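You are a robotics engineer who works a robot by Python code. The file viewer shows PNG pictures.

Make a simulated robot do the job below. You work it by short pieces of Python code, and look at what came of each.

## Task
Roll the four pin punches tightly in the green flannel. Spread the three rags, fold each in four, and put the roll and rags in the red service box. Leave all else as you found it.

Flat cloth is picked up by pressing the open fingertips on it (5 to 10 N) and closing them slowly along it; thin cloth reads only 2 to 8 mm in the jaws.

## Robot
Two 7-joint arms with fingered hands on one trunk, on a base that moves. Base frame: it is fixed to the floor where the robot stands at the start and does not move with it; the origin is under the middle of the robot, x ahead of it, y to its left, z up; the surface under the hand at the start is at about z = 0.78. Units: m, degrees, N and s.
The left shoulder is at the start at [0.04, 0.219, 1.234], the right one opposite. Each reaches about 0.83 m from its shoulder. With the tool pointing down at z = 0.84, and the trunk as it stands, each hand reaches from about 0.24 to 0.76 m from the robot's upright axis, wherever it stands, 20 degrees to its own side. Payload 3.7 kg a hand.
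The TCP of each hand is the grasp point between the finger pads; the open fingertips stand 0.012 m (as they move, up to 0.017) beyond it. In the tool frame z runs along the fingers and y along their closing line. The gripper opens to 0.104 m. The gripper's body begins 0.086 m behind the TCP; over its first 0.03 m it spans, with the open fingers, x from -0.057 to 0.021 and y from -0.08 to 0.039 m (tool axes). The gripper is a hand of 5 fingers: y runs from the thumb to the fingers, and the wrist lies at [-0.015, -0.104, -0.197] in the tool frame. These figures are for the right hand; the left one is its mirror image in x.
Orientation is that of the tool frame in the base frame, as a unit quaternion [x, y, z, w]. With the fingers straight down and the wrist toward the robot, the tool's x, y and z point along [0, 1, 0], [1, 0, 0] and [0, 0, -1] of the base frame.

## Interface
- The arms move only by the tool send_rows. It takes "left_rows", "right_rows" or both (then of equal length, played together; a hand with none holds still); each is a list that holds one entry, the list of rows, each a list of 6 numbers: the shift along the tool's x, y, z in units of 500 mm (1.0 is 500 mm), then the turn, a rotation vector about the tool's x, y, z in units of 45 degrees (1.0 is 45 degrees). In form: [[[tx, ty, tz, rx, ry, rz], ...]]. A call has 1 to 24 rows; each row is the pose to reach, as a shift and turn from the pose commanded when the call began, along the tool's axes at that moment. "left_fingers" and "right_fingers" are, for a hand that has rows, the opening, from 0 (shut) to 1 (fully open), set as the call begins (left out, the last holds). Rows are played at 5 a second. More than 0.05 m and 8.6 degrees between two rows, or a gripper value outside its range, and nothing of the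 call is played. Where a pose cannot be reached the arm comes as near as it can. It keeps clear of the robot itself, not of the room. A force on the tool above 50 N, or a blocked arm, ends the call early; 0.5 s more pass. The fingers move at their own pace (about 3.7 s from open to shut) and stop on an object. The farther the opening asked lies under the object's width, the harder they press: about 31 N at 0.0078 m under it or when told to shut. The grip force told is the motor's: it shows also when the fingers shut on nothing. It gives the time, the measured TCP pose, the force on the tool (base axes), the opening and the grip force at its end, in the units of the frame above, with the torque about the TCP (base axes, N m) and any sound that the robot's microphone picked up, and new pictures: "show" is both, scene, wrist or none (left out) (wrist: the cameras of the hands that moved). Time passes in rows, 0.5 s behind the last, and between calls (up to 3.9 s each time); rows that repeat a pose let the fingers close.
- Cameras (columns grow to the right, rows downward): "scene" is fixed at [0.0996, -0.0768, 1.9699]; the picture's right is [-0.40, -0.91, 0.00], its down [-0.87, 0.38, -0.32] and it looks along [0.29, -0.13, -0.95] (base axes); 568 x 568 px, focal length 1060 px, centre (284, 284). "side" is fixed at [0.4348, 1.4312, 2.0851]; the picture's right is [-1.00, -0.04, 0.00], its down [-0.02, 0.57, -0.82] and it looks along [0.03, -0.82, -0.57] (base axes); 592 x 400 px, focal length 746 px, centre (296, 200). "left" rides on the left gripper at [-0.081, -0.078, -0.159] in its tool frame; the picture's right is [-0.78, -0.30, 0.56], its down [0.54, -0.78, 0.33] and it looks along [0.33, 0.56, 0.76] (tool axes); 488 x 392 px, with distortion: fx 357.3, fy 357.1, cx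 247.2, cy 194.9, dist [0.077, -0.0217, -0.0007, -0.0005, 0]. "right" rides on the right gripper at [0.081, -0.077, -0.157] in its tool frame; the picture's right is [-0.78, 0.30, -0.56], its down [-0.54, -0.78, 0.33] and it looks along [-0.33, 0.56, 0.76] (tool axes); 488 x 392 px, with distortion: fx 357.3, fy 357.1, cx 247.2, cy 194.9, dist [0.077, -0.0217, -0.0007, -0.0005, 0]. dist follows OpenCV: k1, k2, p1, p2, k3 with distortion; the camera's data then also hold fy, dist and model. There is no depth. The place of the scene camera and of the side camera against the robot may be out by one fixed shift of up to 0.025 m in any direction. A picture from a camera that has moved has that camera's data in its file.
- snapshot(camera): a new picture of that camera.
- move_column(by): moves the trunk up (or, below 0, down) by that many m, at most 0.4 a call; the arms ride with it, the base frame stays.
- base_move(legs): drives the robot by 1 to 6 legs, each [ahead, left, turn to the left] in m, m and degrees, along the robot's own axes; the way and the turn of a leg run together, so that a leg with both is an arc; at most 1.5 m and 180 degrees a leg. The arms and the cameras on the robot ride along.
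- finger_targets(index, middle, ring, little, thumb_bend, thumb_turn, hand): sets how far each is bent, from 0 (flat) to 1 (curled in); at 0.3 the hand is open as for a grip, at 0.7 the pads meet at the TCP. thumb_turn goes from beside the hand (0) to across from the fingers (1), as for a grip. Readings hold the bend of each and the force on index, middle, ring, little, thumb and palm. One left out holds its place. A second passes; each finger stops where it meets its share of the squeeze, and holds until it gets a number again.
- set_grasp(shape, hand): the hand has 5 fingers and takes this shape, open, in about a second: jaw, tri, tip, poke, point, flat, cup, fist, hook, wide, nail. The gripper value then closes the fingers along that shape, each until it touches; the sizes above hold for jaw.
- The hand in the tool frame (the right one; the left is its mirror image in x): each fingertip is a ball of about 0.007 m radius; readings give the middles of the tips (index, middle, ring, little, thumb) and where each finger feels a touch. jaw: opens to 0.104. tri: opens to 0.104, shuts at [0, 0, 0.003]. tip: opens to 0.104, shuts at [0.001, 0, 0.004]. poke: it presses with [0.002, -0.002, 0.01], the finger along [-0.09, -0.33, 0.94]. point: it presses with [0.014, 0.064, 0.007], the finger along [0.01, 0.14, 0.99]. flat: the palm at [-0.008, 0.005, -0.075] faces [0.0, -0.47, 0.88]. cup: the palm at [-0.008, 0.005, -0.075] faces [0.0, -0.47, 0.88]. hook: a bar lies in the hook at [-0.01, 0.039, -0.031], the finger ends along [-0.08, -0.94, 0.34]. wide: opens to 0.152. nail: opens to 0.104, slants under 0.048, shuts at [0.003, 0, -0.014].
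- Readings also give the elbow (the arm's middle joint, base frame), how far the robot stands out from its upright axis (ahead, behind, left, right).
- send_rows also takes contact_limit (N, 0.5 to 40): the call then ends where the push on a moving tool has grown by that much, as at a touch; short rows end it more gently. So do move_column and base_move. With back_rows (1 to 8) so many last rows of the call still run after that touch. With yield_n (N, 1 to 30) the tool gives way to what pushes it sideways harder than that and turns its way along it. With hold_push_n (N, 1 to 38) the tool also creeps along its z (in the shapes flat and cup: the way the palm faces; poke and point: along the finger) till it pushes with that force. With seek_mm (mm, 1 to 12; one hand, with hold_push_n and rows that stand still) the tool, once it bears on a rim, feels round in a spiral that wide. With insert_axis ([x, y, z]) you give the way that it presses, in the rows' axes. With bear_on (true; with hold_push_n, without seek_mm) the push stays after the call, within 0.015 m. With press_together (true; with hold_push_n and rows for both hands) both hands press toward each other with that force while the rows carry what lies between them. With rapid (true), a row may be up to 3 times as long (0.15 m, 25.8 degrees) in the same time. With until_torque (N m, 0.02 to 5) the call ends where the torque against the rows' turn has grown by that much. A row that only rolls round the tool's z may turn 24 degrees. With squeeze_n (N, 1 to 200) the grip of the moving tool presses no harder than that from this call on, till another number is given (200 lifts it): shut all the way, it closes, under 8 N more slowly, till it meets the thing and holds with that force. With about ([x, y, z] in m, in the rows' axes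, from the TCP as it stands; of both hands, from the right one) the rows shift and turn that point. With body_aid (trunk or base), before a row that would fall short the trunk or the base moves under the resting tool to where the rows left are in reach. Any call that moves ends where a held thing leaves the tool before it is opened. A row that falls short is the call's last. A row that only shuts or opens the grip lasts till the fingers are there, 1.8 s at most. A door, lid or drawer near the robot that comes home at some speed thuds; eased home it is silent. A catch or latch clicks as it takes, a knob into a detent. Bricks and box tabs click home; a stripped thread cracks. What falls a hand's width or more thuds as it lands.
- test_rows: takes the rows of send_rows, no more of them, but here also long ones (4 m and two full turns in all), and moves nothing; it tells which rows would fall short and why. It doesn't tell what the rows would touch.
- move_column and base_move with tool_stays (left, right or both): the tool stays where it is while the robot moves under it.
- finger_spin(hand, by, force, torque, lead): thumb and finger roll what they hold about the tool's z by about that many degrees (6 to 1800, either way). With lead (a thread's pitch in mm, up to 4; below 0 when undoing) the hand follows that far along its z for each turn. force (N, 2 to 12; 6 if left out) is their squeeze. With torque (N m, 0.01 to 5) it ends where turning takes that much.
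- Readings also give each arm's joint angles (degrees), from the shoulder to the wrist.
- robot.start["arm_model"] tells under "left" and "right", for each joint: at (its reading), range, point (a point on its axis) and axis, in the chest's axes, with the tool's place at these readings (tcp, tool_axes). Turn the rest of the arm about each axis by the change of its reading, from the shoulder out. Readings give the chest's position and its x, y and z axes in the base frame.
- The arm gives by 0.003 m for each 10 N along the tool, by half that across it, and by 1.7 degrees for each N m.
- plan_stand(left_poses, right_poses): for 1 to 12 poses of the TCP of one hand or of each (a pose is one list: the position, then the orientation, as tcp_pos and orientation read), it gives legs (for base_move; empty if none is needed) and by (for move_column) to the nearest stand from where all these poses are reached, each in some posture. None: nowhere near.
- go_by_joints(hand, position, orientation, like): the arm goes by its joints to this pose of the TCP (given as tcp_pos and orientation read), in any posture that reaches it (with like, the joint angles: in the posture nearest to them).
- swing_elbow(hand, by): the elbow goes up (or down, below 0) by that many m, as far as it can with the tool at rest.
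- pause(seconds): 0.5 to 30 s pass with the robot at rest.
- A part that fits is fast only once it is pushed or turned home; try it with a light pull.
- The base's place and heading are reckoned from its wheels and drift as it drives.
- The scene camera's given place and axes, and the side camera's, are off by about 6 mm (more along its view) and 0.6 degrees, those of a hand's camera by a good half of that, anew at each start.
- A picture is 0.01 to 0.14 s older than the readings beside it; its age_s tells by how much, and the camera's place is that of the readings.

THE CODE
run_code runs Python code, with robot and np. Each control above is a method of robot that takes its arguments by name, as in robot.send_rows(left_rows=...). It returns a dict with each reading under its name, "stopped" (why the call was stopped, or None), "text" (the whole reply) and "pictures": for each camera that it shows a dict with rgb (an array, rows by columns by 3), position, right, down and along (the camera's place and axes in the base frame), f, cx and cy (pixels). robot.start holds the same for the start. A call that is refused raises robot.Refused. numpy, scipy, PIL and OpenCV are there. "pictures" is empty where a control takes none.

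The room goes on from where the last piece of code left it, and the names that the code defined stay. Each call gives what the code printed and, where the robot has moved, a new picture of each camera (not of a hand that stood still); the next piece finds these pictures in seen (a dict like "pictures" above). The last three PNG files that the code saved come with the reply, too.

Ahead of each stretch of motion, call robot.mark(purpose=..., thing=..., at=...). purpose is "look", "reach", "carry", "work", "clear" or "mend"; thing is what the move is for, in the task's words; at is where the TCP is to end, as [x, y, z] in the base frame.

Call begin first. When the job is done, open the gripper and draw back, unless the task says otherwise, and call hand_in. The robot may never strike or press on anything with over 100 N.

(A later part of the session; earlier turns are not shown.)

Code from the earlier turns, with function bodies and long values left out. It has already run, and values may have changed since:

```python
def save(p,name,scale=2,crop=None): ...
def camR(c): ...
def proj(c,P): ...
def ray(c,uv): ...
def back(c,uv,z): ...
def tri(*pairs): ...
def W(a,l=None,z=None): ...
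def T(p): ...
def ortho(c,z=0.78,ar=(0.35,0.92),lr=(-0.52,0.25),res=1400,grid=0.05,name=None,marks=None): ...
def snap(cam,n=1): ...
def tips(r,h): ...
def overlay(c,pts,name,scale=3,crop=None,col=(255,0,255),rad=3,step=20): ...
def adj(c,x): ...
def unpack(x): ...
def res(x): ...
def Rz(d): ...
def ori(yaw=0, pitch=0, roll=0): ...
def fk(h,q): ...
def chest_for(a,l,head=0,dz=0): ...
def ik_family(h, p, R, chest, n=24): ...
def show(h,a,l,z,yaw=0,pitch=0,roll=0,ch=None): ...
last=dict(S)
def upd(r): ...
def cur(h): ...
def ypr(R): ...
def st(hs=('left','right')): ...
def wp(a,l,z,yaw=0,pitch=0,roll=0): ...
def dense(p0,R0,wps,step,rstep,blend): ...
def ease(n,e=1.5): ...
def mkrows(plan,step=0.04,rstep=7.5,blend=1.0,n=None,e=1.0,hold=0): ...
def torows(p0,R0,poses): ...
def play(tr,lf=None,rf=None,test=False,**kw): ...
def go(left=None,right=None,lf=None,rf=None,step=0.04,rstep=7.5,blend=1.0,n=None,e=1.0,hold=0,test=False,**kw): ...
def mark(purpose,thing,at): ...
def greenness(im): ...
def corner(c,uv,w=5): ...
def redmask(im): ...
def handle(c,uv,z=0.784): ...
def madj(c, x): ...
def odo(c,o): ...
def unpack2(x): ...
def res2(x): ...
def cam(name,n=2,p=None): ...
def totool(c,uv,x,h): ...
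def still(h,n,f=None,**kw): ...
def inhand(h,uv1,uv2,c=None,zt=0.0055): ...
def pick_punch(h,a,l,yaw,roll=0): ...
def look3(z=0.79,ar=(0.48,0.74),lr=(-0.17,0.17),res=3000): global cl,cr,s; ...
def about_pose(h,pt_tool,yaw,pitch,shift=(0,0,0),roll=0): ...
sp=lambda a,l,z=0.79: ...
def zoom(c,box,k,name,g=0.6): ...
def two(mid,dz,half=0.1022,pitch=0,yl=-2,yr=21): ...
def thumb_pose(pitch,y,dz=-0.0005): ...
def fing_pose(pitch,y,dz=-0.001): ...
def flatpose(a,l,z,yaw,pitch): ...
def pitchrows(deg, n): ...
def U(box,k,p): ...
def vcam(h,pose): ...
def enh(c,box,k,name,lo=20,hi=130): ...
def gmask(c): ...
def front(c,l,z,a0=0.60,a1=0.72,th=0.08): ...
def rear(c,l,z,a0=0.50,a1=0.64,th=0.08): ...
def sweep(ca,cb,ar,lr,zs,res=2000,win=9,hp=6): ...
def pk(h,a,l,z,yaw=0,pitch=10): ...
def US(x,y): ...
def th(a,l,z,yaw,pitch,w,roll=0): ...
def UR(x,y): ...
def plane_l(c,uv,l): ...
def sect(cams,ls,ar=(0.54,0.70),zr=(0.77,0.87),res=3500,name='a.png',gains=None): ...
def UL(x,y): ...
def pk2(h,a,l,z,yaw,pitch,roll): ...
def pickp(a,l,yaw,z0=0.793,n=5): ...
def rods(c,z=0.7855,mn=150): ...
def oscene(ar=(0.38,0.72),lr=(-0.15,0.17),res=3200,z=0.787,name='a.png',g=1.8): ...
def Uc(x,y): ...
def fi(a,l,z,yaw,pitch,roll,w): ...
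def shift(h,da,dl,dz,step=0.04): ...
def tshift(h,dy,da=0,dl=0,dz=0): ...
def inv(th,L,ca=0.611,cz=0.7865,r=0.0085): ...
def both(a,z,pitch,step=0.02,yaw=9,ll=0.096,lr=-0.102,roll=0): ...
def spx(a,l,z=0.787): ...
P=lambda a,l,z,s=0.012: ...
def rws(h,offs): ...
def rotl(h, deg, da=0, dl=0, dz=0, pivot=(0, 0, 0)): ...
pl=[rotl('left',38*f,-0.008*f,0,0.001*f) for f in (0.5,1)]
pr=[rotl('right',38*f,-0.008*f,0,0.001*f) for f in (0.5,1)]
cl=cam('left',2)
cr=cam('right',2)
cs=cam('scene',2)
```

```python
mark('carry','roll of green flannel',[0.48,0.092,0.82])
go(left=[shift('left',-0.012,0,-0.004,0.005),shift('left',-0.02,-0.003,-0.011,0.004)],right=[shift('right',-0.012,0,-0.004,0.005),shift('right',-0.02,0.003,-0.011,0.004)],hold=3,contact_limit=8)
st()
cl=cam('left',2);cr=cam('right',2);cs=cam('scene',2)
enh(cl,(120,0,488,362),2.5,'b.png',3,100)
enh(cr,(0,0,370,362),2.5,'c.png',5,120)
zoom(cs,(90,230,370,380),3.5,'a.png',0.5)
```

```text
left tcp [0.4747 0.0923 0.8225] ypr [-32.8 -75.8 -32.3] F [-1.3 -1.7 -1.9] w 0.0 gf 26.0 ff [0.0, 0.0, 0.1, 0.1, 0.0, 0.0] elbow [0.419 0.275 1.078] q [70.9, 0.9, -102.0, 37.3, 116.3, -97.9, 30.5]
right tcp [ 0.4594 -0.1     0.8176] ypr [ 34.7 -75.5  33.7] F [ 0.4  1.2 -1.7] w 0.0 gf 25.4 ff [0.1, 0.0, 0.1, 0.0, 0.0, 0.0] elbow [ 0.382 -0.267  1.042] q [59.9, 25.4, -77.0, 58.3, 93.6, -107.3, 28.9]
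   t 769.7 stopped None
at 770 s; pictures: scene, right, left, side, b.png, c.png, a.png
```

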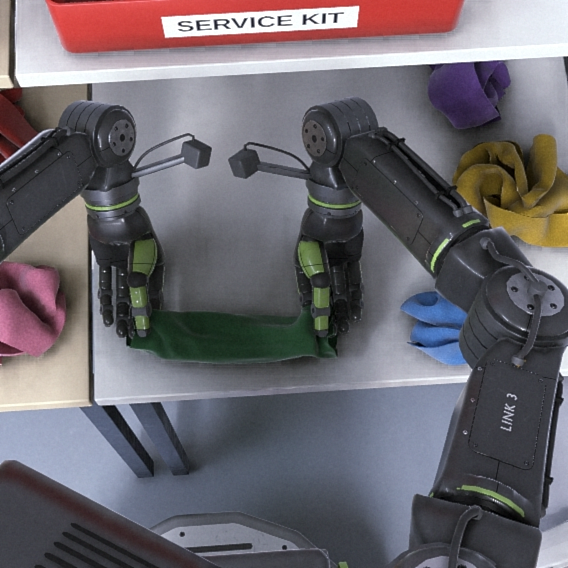

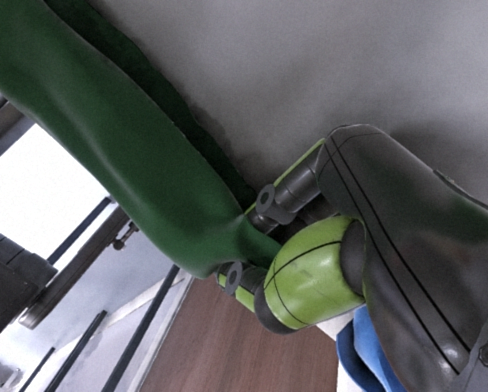

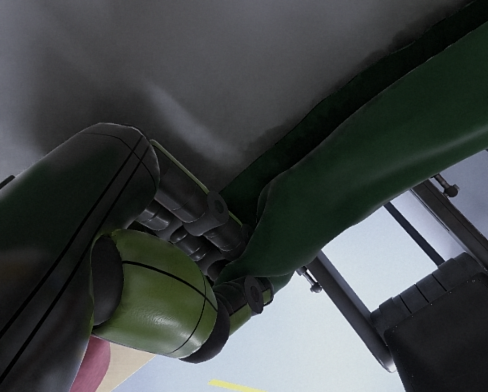

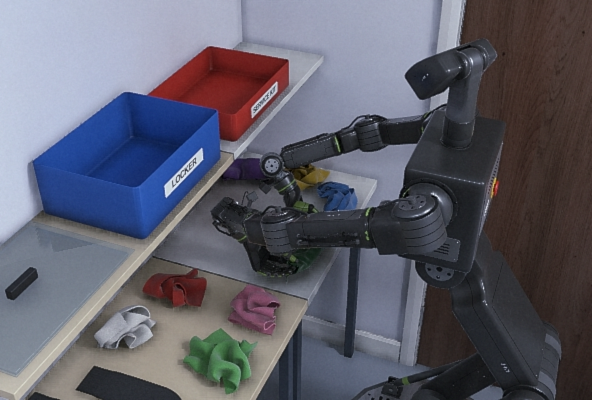

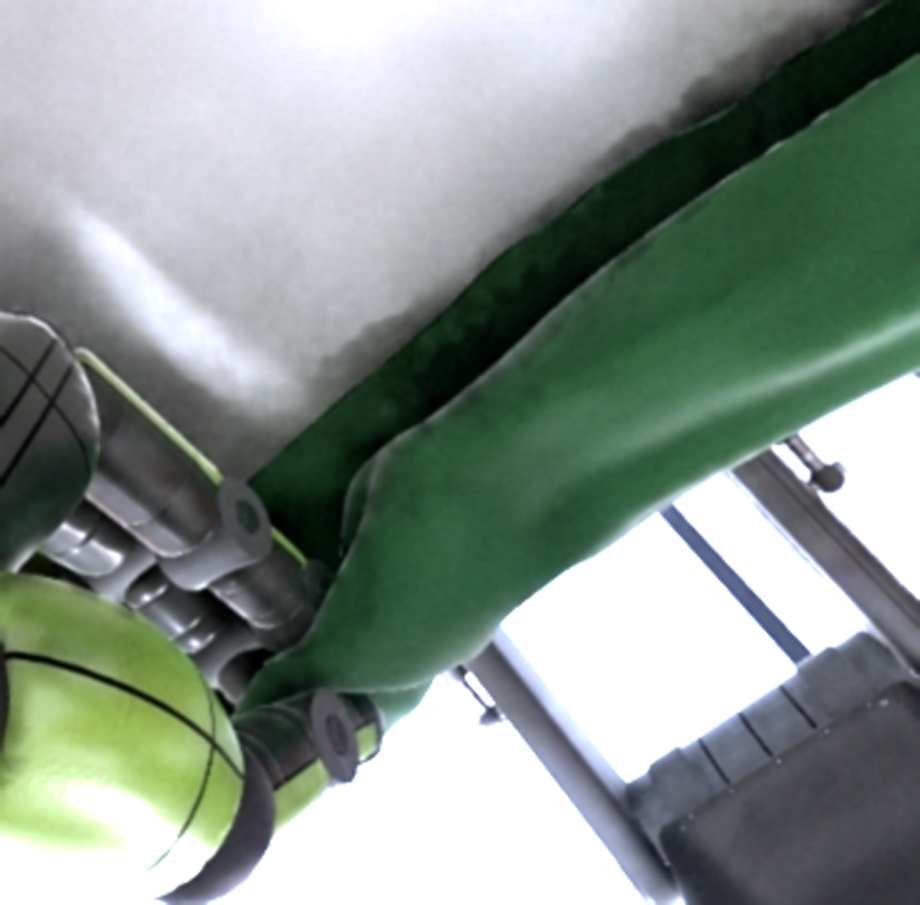

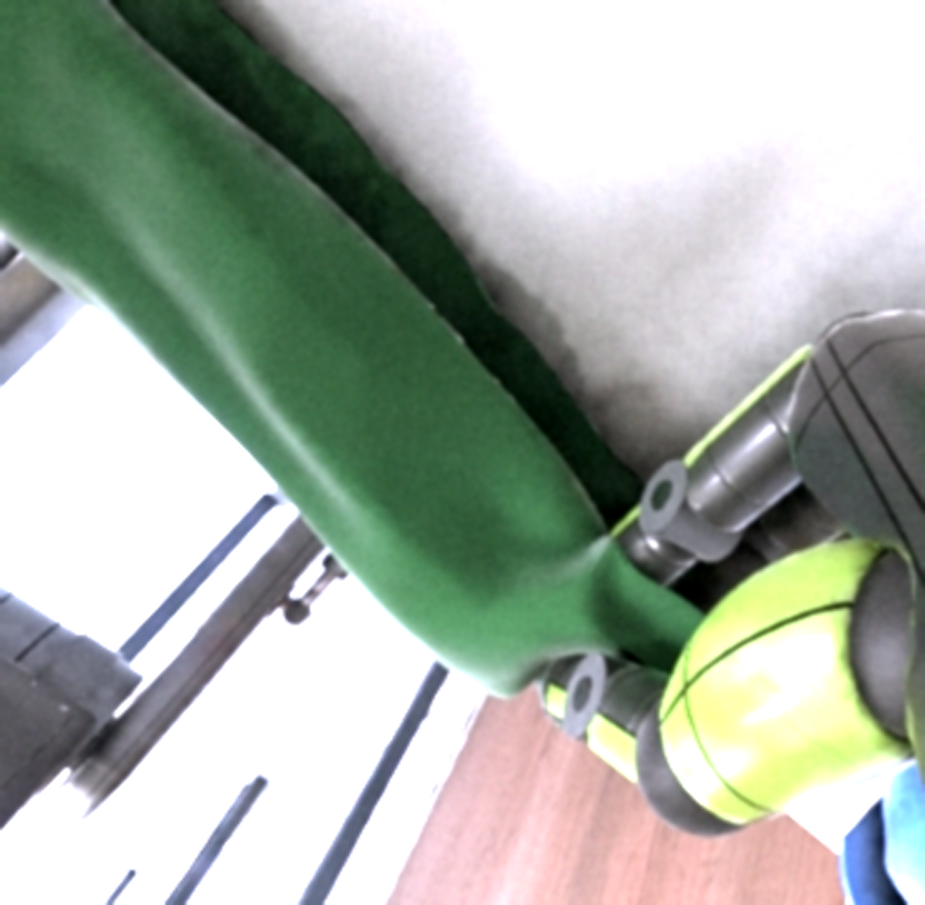

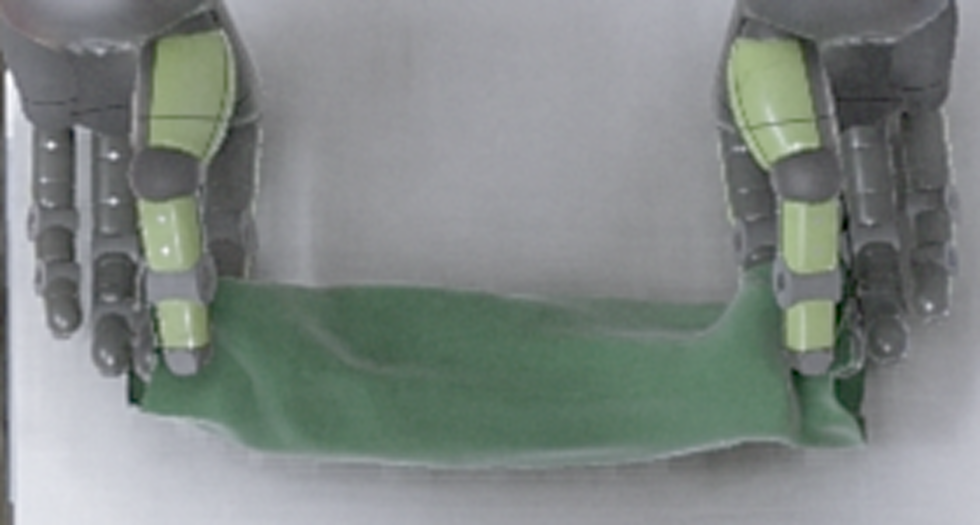

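```python
go(left=[rotl('left',-7,0,-0.002,-0.011)+(0.003,)],right=[rotl('right',-7,0,0.002,-0.011)+(0.003,)],hold=3,contact_limit=8)
st()
cl=cam('left',2);cr=cam('right',2);cs=cam('scene',2)
enh(cl,(120,0,488,362),2.5,'b.png',3,100)
enh(cr,(0,0,370,362),2.5,'c.png',5,120)
zoom(cs,(90,230,370,380),3.5,'a.png',0.5)
```

```text
left tcp [0.4739 0.0914 0.8117] ypr [-23.6 -69.7 -22.4] F [-1.4 -1.1 -0.1] w 0.0 gf 26.4 ff [0.1, 0.0, 0.0, 0.0, 0.0, 0.1] elbow [0.421 0.302 1.085] q [72.1, 5.6, -102.3, 48.8, 112.8, -89.9, 35.4]
right tcp [ 0.4589 -0.0981  0.8075] ypr [ 23.5 -69.8  22.1] F [-0.1  0.5 -1.5] w 0.0 gf 25.7 ff [0.0, 0.1, 0.0, 0.0, 0.1, 0.0] elbow [ 0.374 -0.284  1.042] q [59.0, 28.7, -76.6, 66.2, 90.4, -102.0, 32.2]
   t 772.1 stopped None
at 772 s; pictures: scene, right, left, side, b.png, c.png, a.png
```

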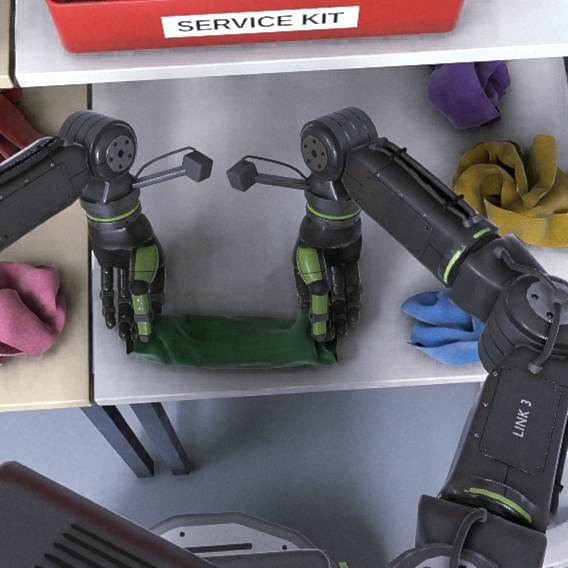

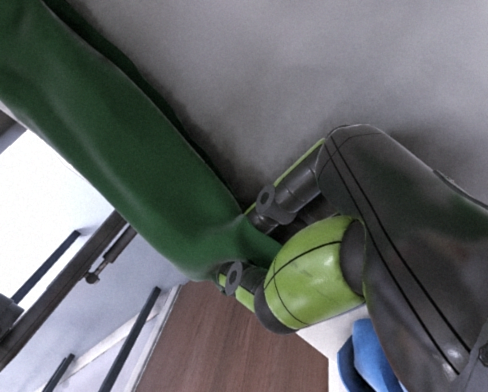

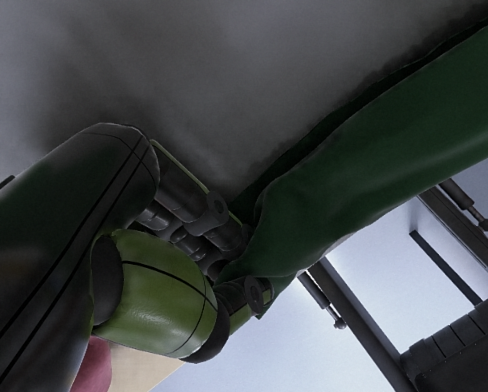

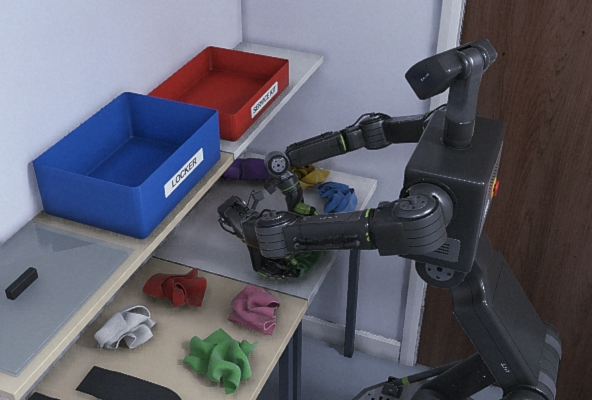

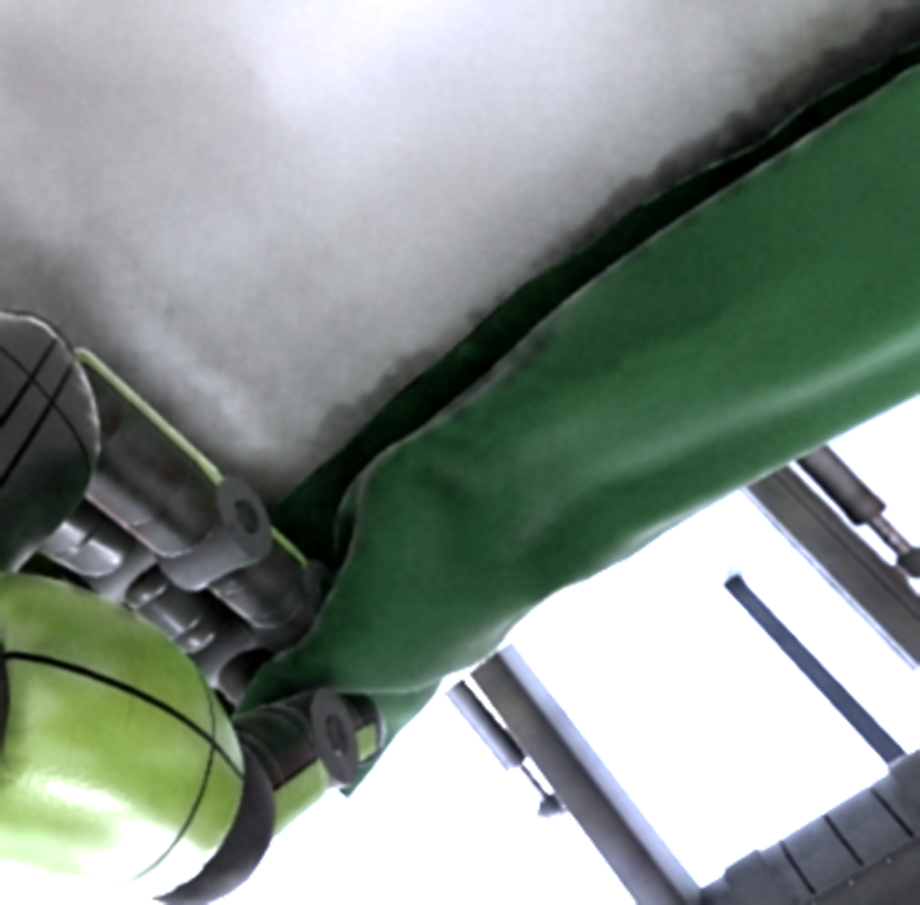

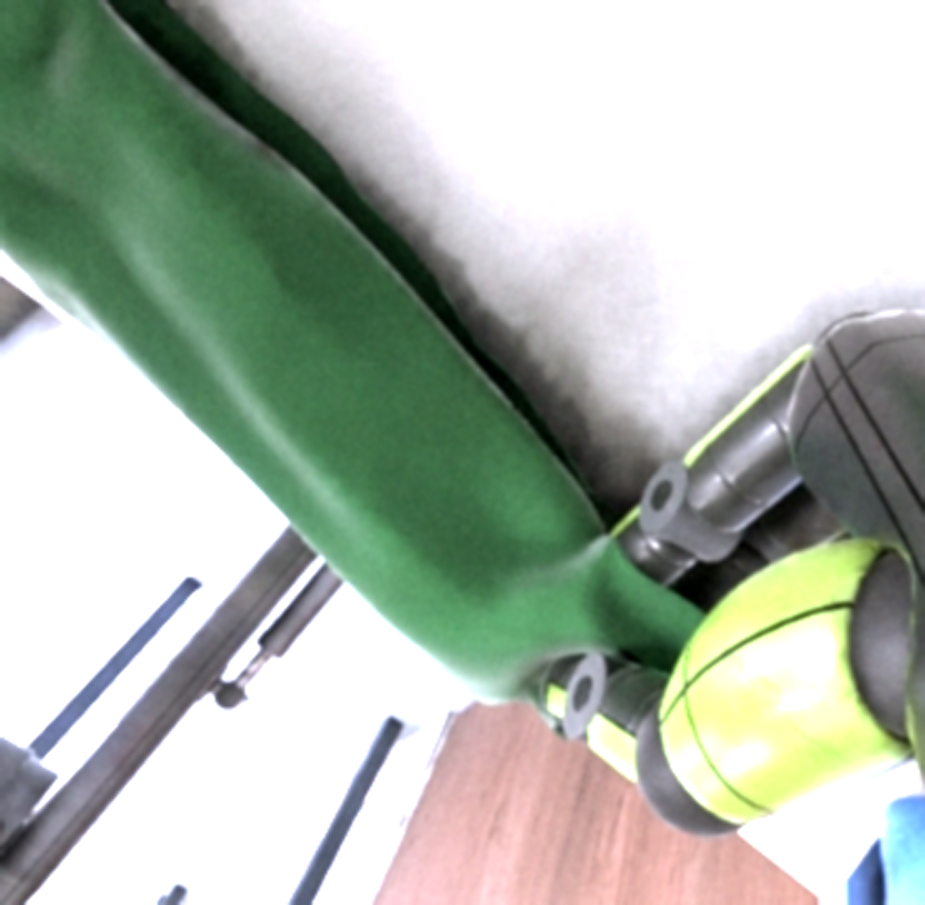

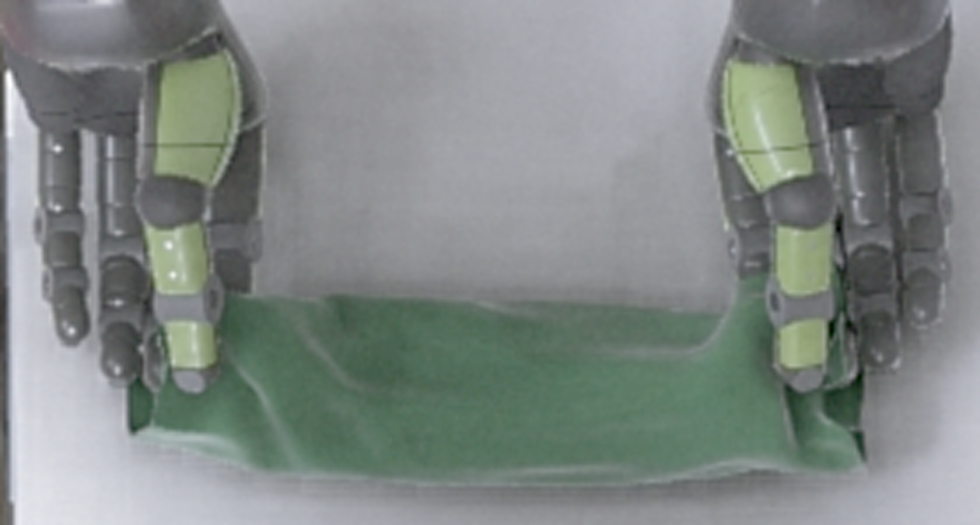

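```python
go(left=[rotl('left',-10,0,0,-0.005)+(0.003,)],right=[rotl('right',-10,0,0,-0.009)+(0.003,)],hold=2,contact_limit=8)
st()
mark('clear','roll of green flannel',[0.52,0.14,0.86])
go(left=[tshift('left',-0.007)],right=[tshift('right',-0.007)],lf=0.17,rf=0.17,n=3,hold=2)
go(left=[shift('left',0.012,0.016,0.004,0.007),shift('left',0.03,0.035,0.012,0.012),rotl('left',-25,0.045,0.04,0.05)],
   right=[shift('right',0.012,-0.016,0.004,0.007),shift('right',0.03,-0.035,0.012,0.012),rotl('right',-25,0.045,-0.04,0.05)],step=0.02,hold=1)
st()
cl=cam('left',2);cr=cam('right',2);cs=cam('scene',2)
enh(cl,(120,0,488,362),2.5,'b.png',3,100)
enh(cr,(0,0,370,362),2.5,'c.png',5,120)
oscene((0.38,0.56),(-0.15,0.15),3200,0.79,'a.png')
```

```text
left tcp [0.4742 0.0915 0.8067] ypr [-15.7 -60.  -13.8] F [-1.3 -0.9  0.1] w 0.0 gf 25.7 ff [0.0, 0.0, 0.0, 0.1, 0.1, 0.0] elbow [0.423 0.334 1.1  ] q [74.9, 11.5, -103.3, 64.3, 106.0, -80.0, 44.0]
right tcp [ 0.4592 -0.0985  0.7986] ypr [ 16.8 -60.1  14.6] F [-0.2  0.5 -1.4] w 0.0 gf 25.9 ff [0.0, 0.0, 0.0, 0.0, 0.0, 0.0] elbow [ 0.359 -0.311  1.044] q [57.6, 34.1, -75.8, 78.0, 85.1, -94.5, 36.6]
   t 773.8 stopped None
left tcp [0.5165 0.1323 0.8623] ypr [ -9.7 -35.7  -6. ] F [-0.5 -0.6  0.8] w 0.0182 gf 0.1 ff [0.0, 0.0, 0.1, 0.0, 0.1, 0.1] elbow [0.413 0.41  1.168] q [87.6, 25.6, -105.6, 91.0, 89.0, -68.6, 58.9]
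right tcp [ 0.5019 -0.1395  0.8537] ypr [  9.9 -35.8   5.7] F [-0.3  0.3  0.3] w 0.0177 gf 0.0 ff [0.0, 0.1, 0.0, 0.0, 0.0, 0.0] elbow [ 0.326 -0.375  1.086] q [62.1, 48.8, -72.5, 99.7, 74.2, -85.1, 41.9]
   t 777.9 stopped None
at 778 s; pictures: scene, right, left, side, b.png, c.png, a.png
```

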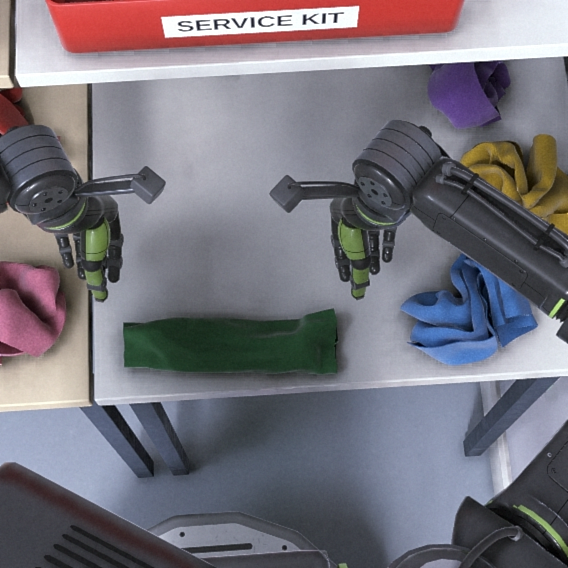

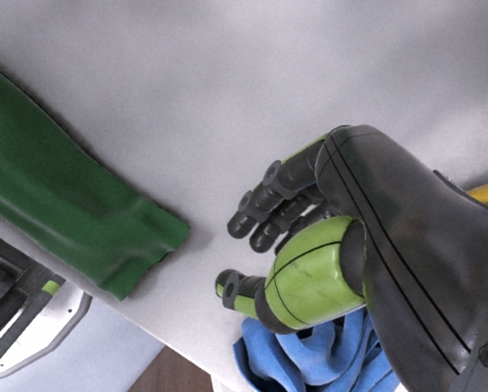

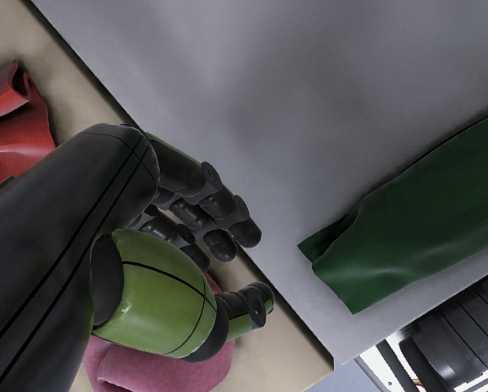

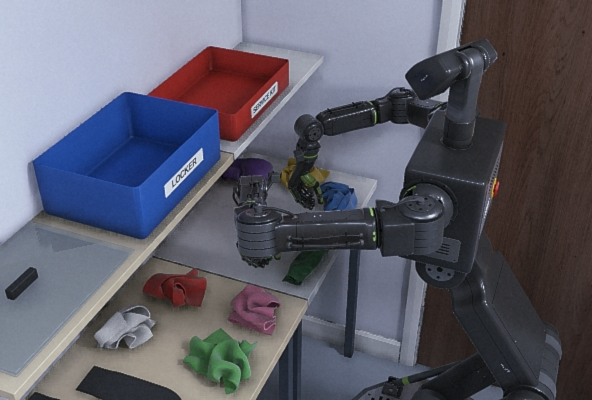

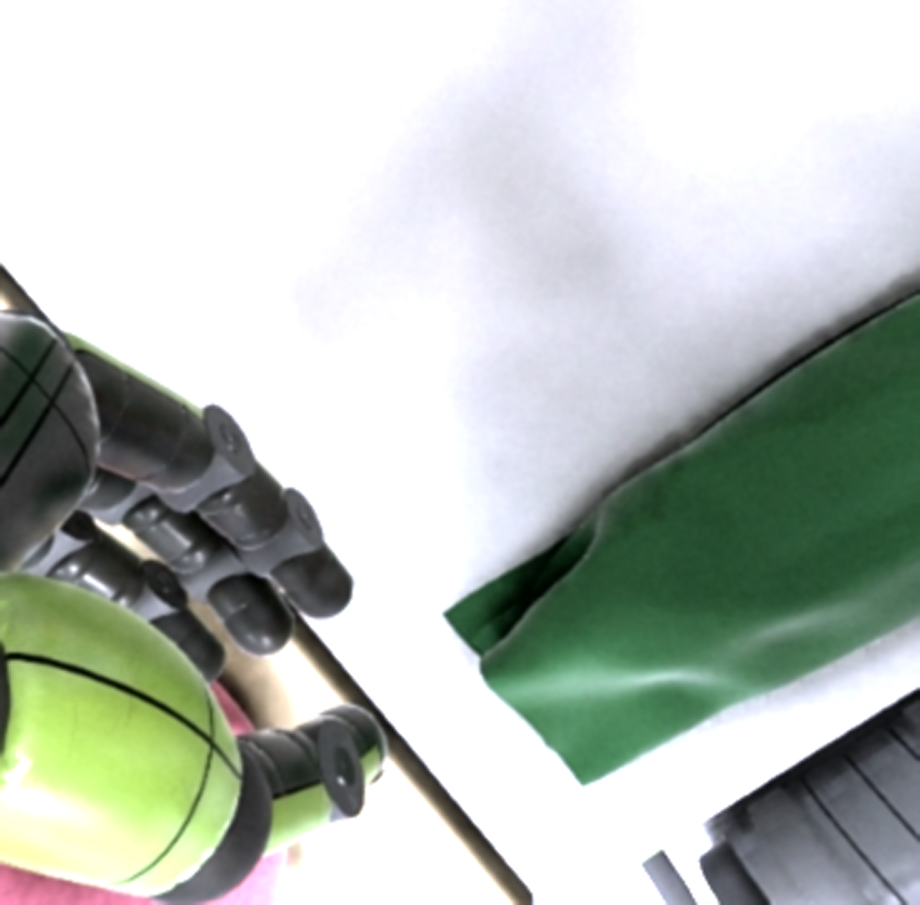

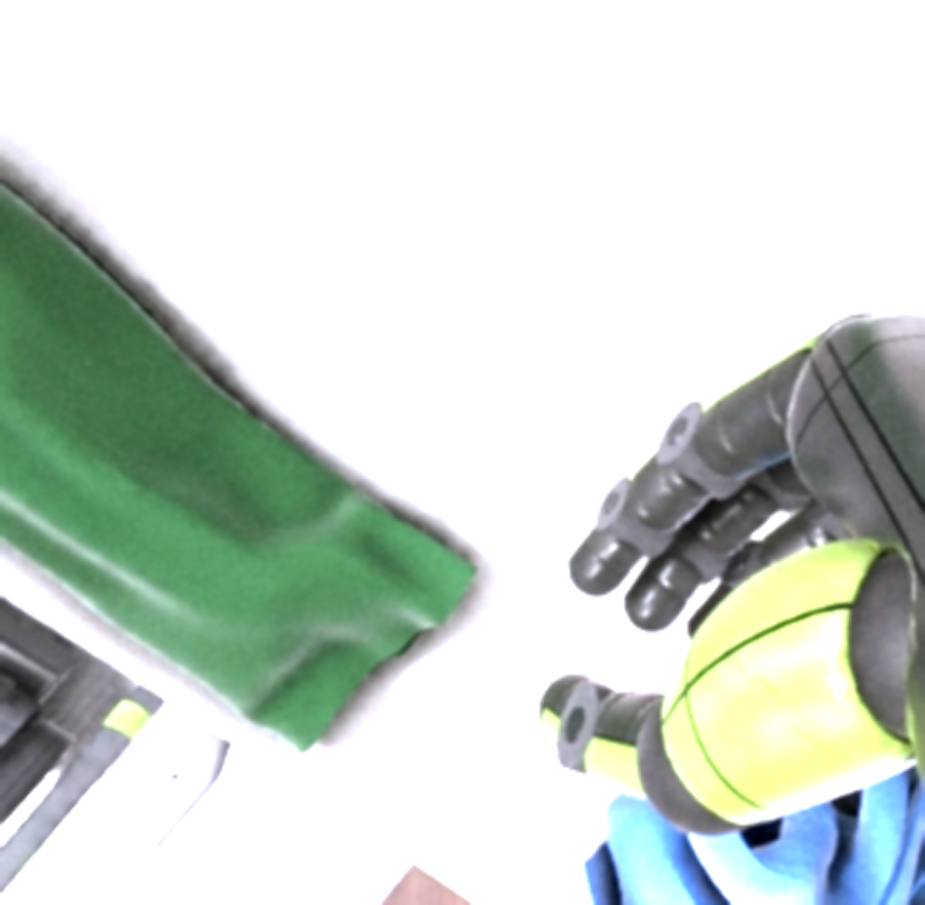

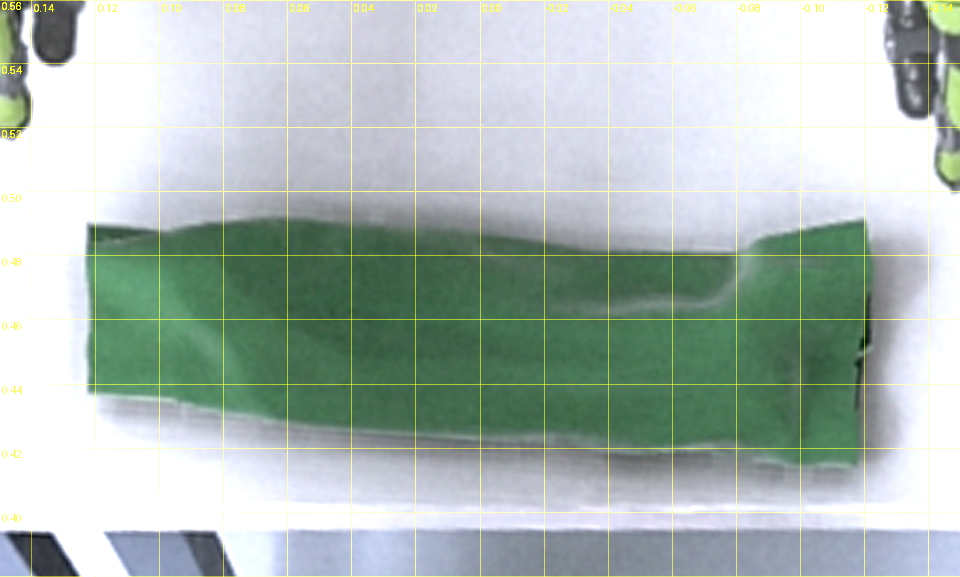

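```python
cd=cam('side',4);cs=cam('scene',3)
sect([cs,cl,cr,cd],[0.04,0.0,-0.05],ar=(0.405,0.505),zr=(0.77,0.85),res=2700,name='a.png')
zoom(cd,(270,240,340,295),12,'b.png',0.5)
enh(cs,(110,295,350,390),4,'c.png',20,90)
```

```text
at 778 s; pictures: a.png, b.png, c.png
```

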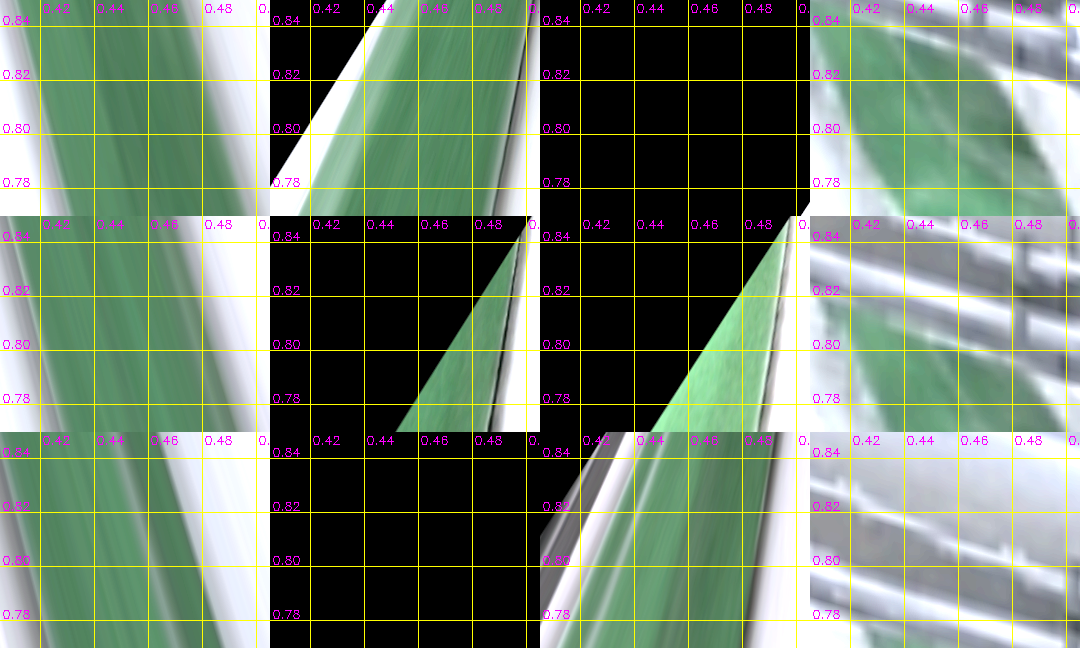

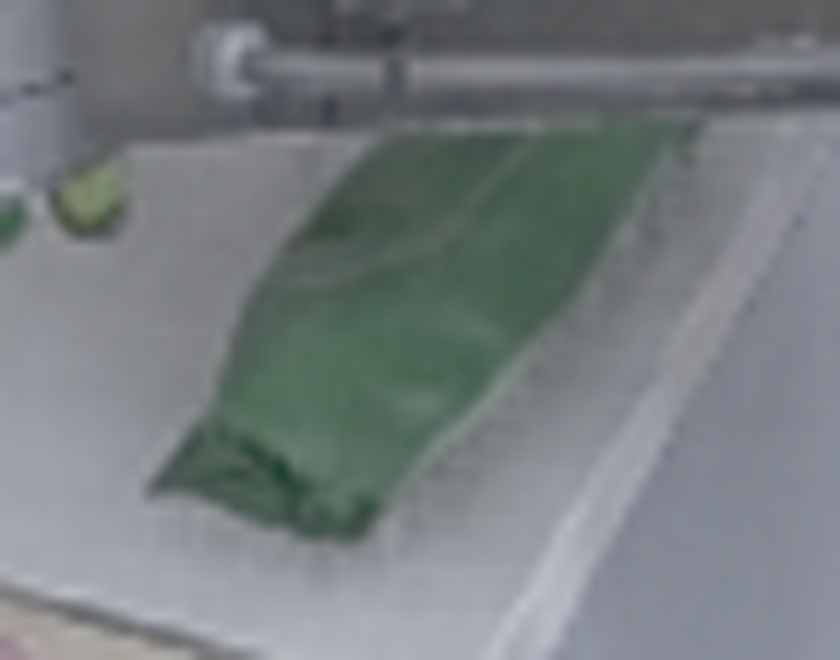

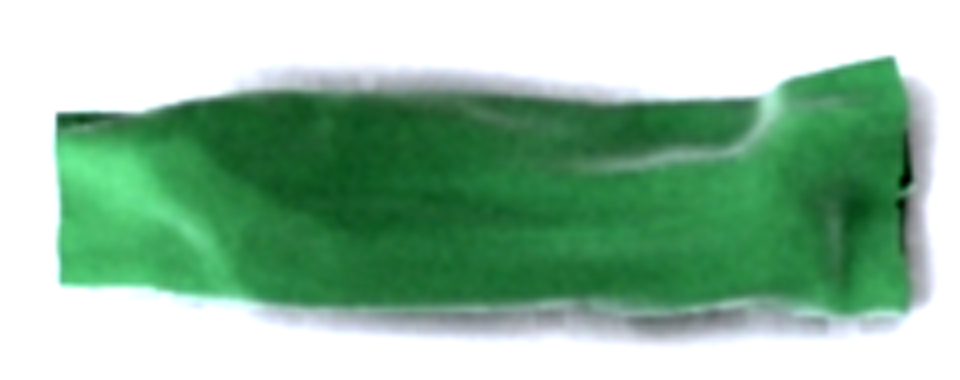

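```python
mark('reach','roll of green flannel',[0.457,0.005,0.79])
go(left=[wp(0.53,0.17,0.87,-30,-10,0),wp(0.535,0.19,0.865,-60,15,0)],right=[wp(0.48,-0.08,0.86,5,-15,2),wp(0.457,0.005,0.84,-4,0,0),wp(0.457,0.005,0.803,-4,0,0)+(0.015,)],rf=0.72,step=0.03)
st('right')
go(right=[wp(0.457,0.005,0.786,-4,0,0)],step=0.004,contact_limit=2.5)
st('right')
cl=cam('left',2);cr=cam('right',2)
enh(cl,(260,0,488,260),3.5,'b.png',5,130)
enh(cr,(100,120,400,392),3,'c.png',10,170)
```

```text
right tcp [0.456  0.0056 0.8026] ypr [-4.  -0.2 -0. ] F [-0.3  0.1  0.3] w 0.0751 gf 0.1 ff [0.0, 0.0, 0.0, 0.1, 0.0, 0.0] elbow [ 0.339 -0.295  1.003] q [49.6, 31.2, -88.6, 123.2, 13.4, -95.0, 92.9]
   t 780.5 stopped None
right tcp [0.4573 0.0054 0.7885] ypr [-4. -0.  0.] F [-0.1  0.4  1.1] w 0.0749 gf 0.0 ff [0.1, 0.7, 0.0, 0.1, 0.1, 0.1] elbow [ 0.336 -0.296  0.997] q [48.3, 31.2, -89.3, 121.2, 11.6, -92.9, 93.0]
   t 782.5 stopped stopped in row 6 (right hand): the force on the tool changed by as much as was asked; the commanded pose now lies on the row's line, as far along as the tool got
at 782 s; pictures: scene, right, left, side, b.png, c.png
```

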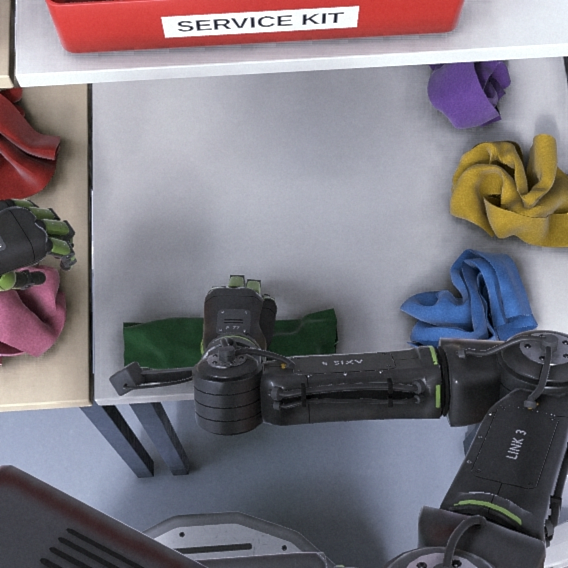

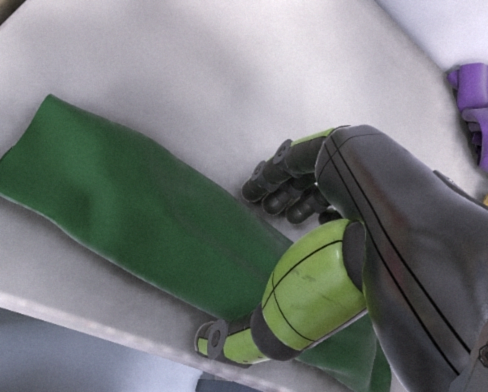

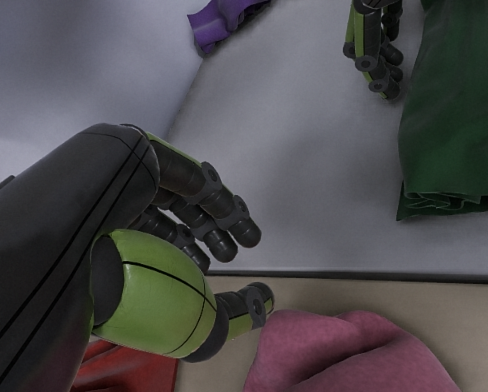

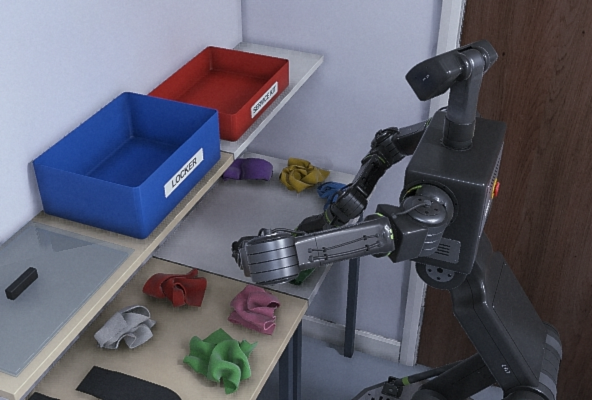

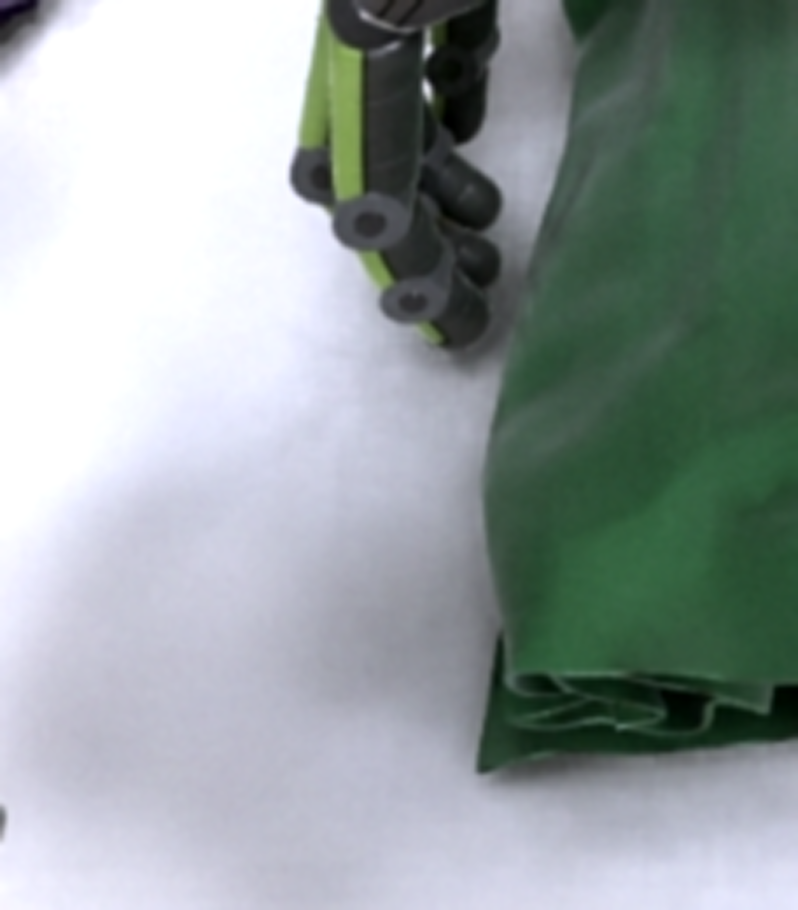

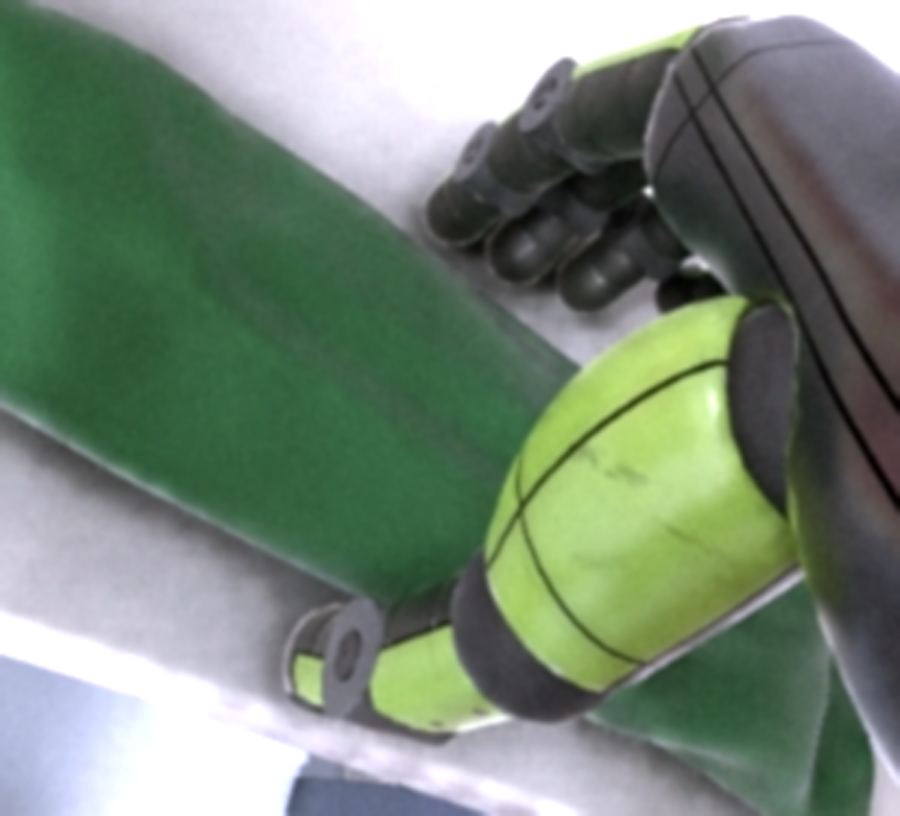

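```python
mark('carry','roll of green flannel',[0.575,0.005,0.79])
go(right=[shift('right',0.025,0,0.001,0.008)])
go(right=[wp(0.575,0.005,0.7895,0,0,0)],rf=0.0,squeeze_n=5,step=0.009,hold=6)
st('right');print(T(tips(last,'right').T).T.round(4)[[0,1,2,4]])
cl=cam('left',3);cr=cam('right',2);cs=cam('scene',2)
enh(cl,(230,0,470,240),4,'b.png',5,130)
enh(cr,(0,100,400,392),2.5,'c.png',10,170)
oscene((0.50,0.66),(-0.15,0.15),3200,0.79,'a.png')
```

```text
right tcp [0.5761 0.0052 0.7911] ypr [-0.1  0.3 -0. ] F [0.2 0.6 3.1] w 0.0286 gf 4.5 ff [0.1, 0.0, 0.0, 0.0, 0.0, 0.0] elbow [ 0.364 -0.282  1.024] q [55.7, 28.6, -83.8, 100.8, 21.9, -75.6, 78.8]
   t 787.7 stopped None
[[ 0.5839  0.0108  0.7852]
 [ 0.5836 -0.0059  0.7874]
 [ 0.5811 -0.0226  0.7898]
 [ 0.5303  0.0066  0.7881]]
at 788 s; pictures: scene, right, side, b.png, c.png, a.png
```

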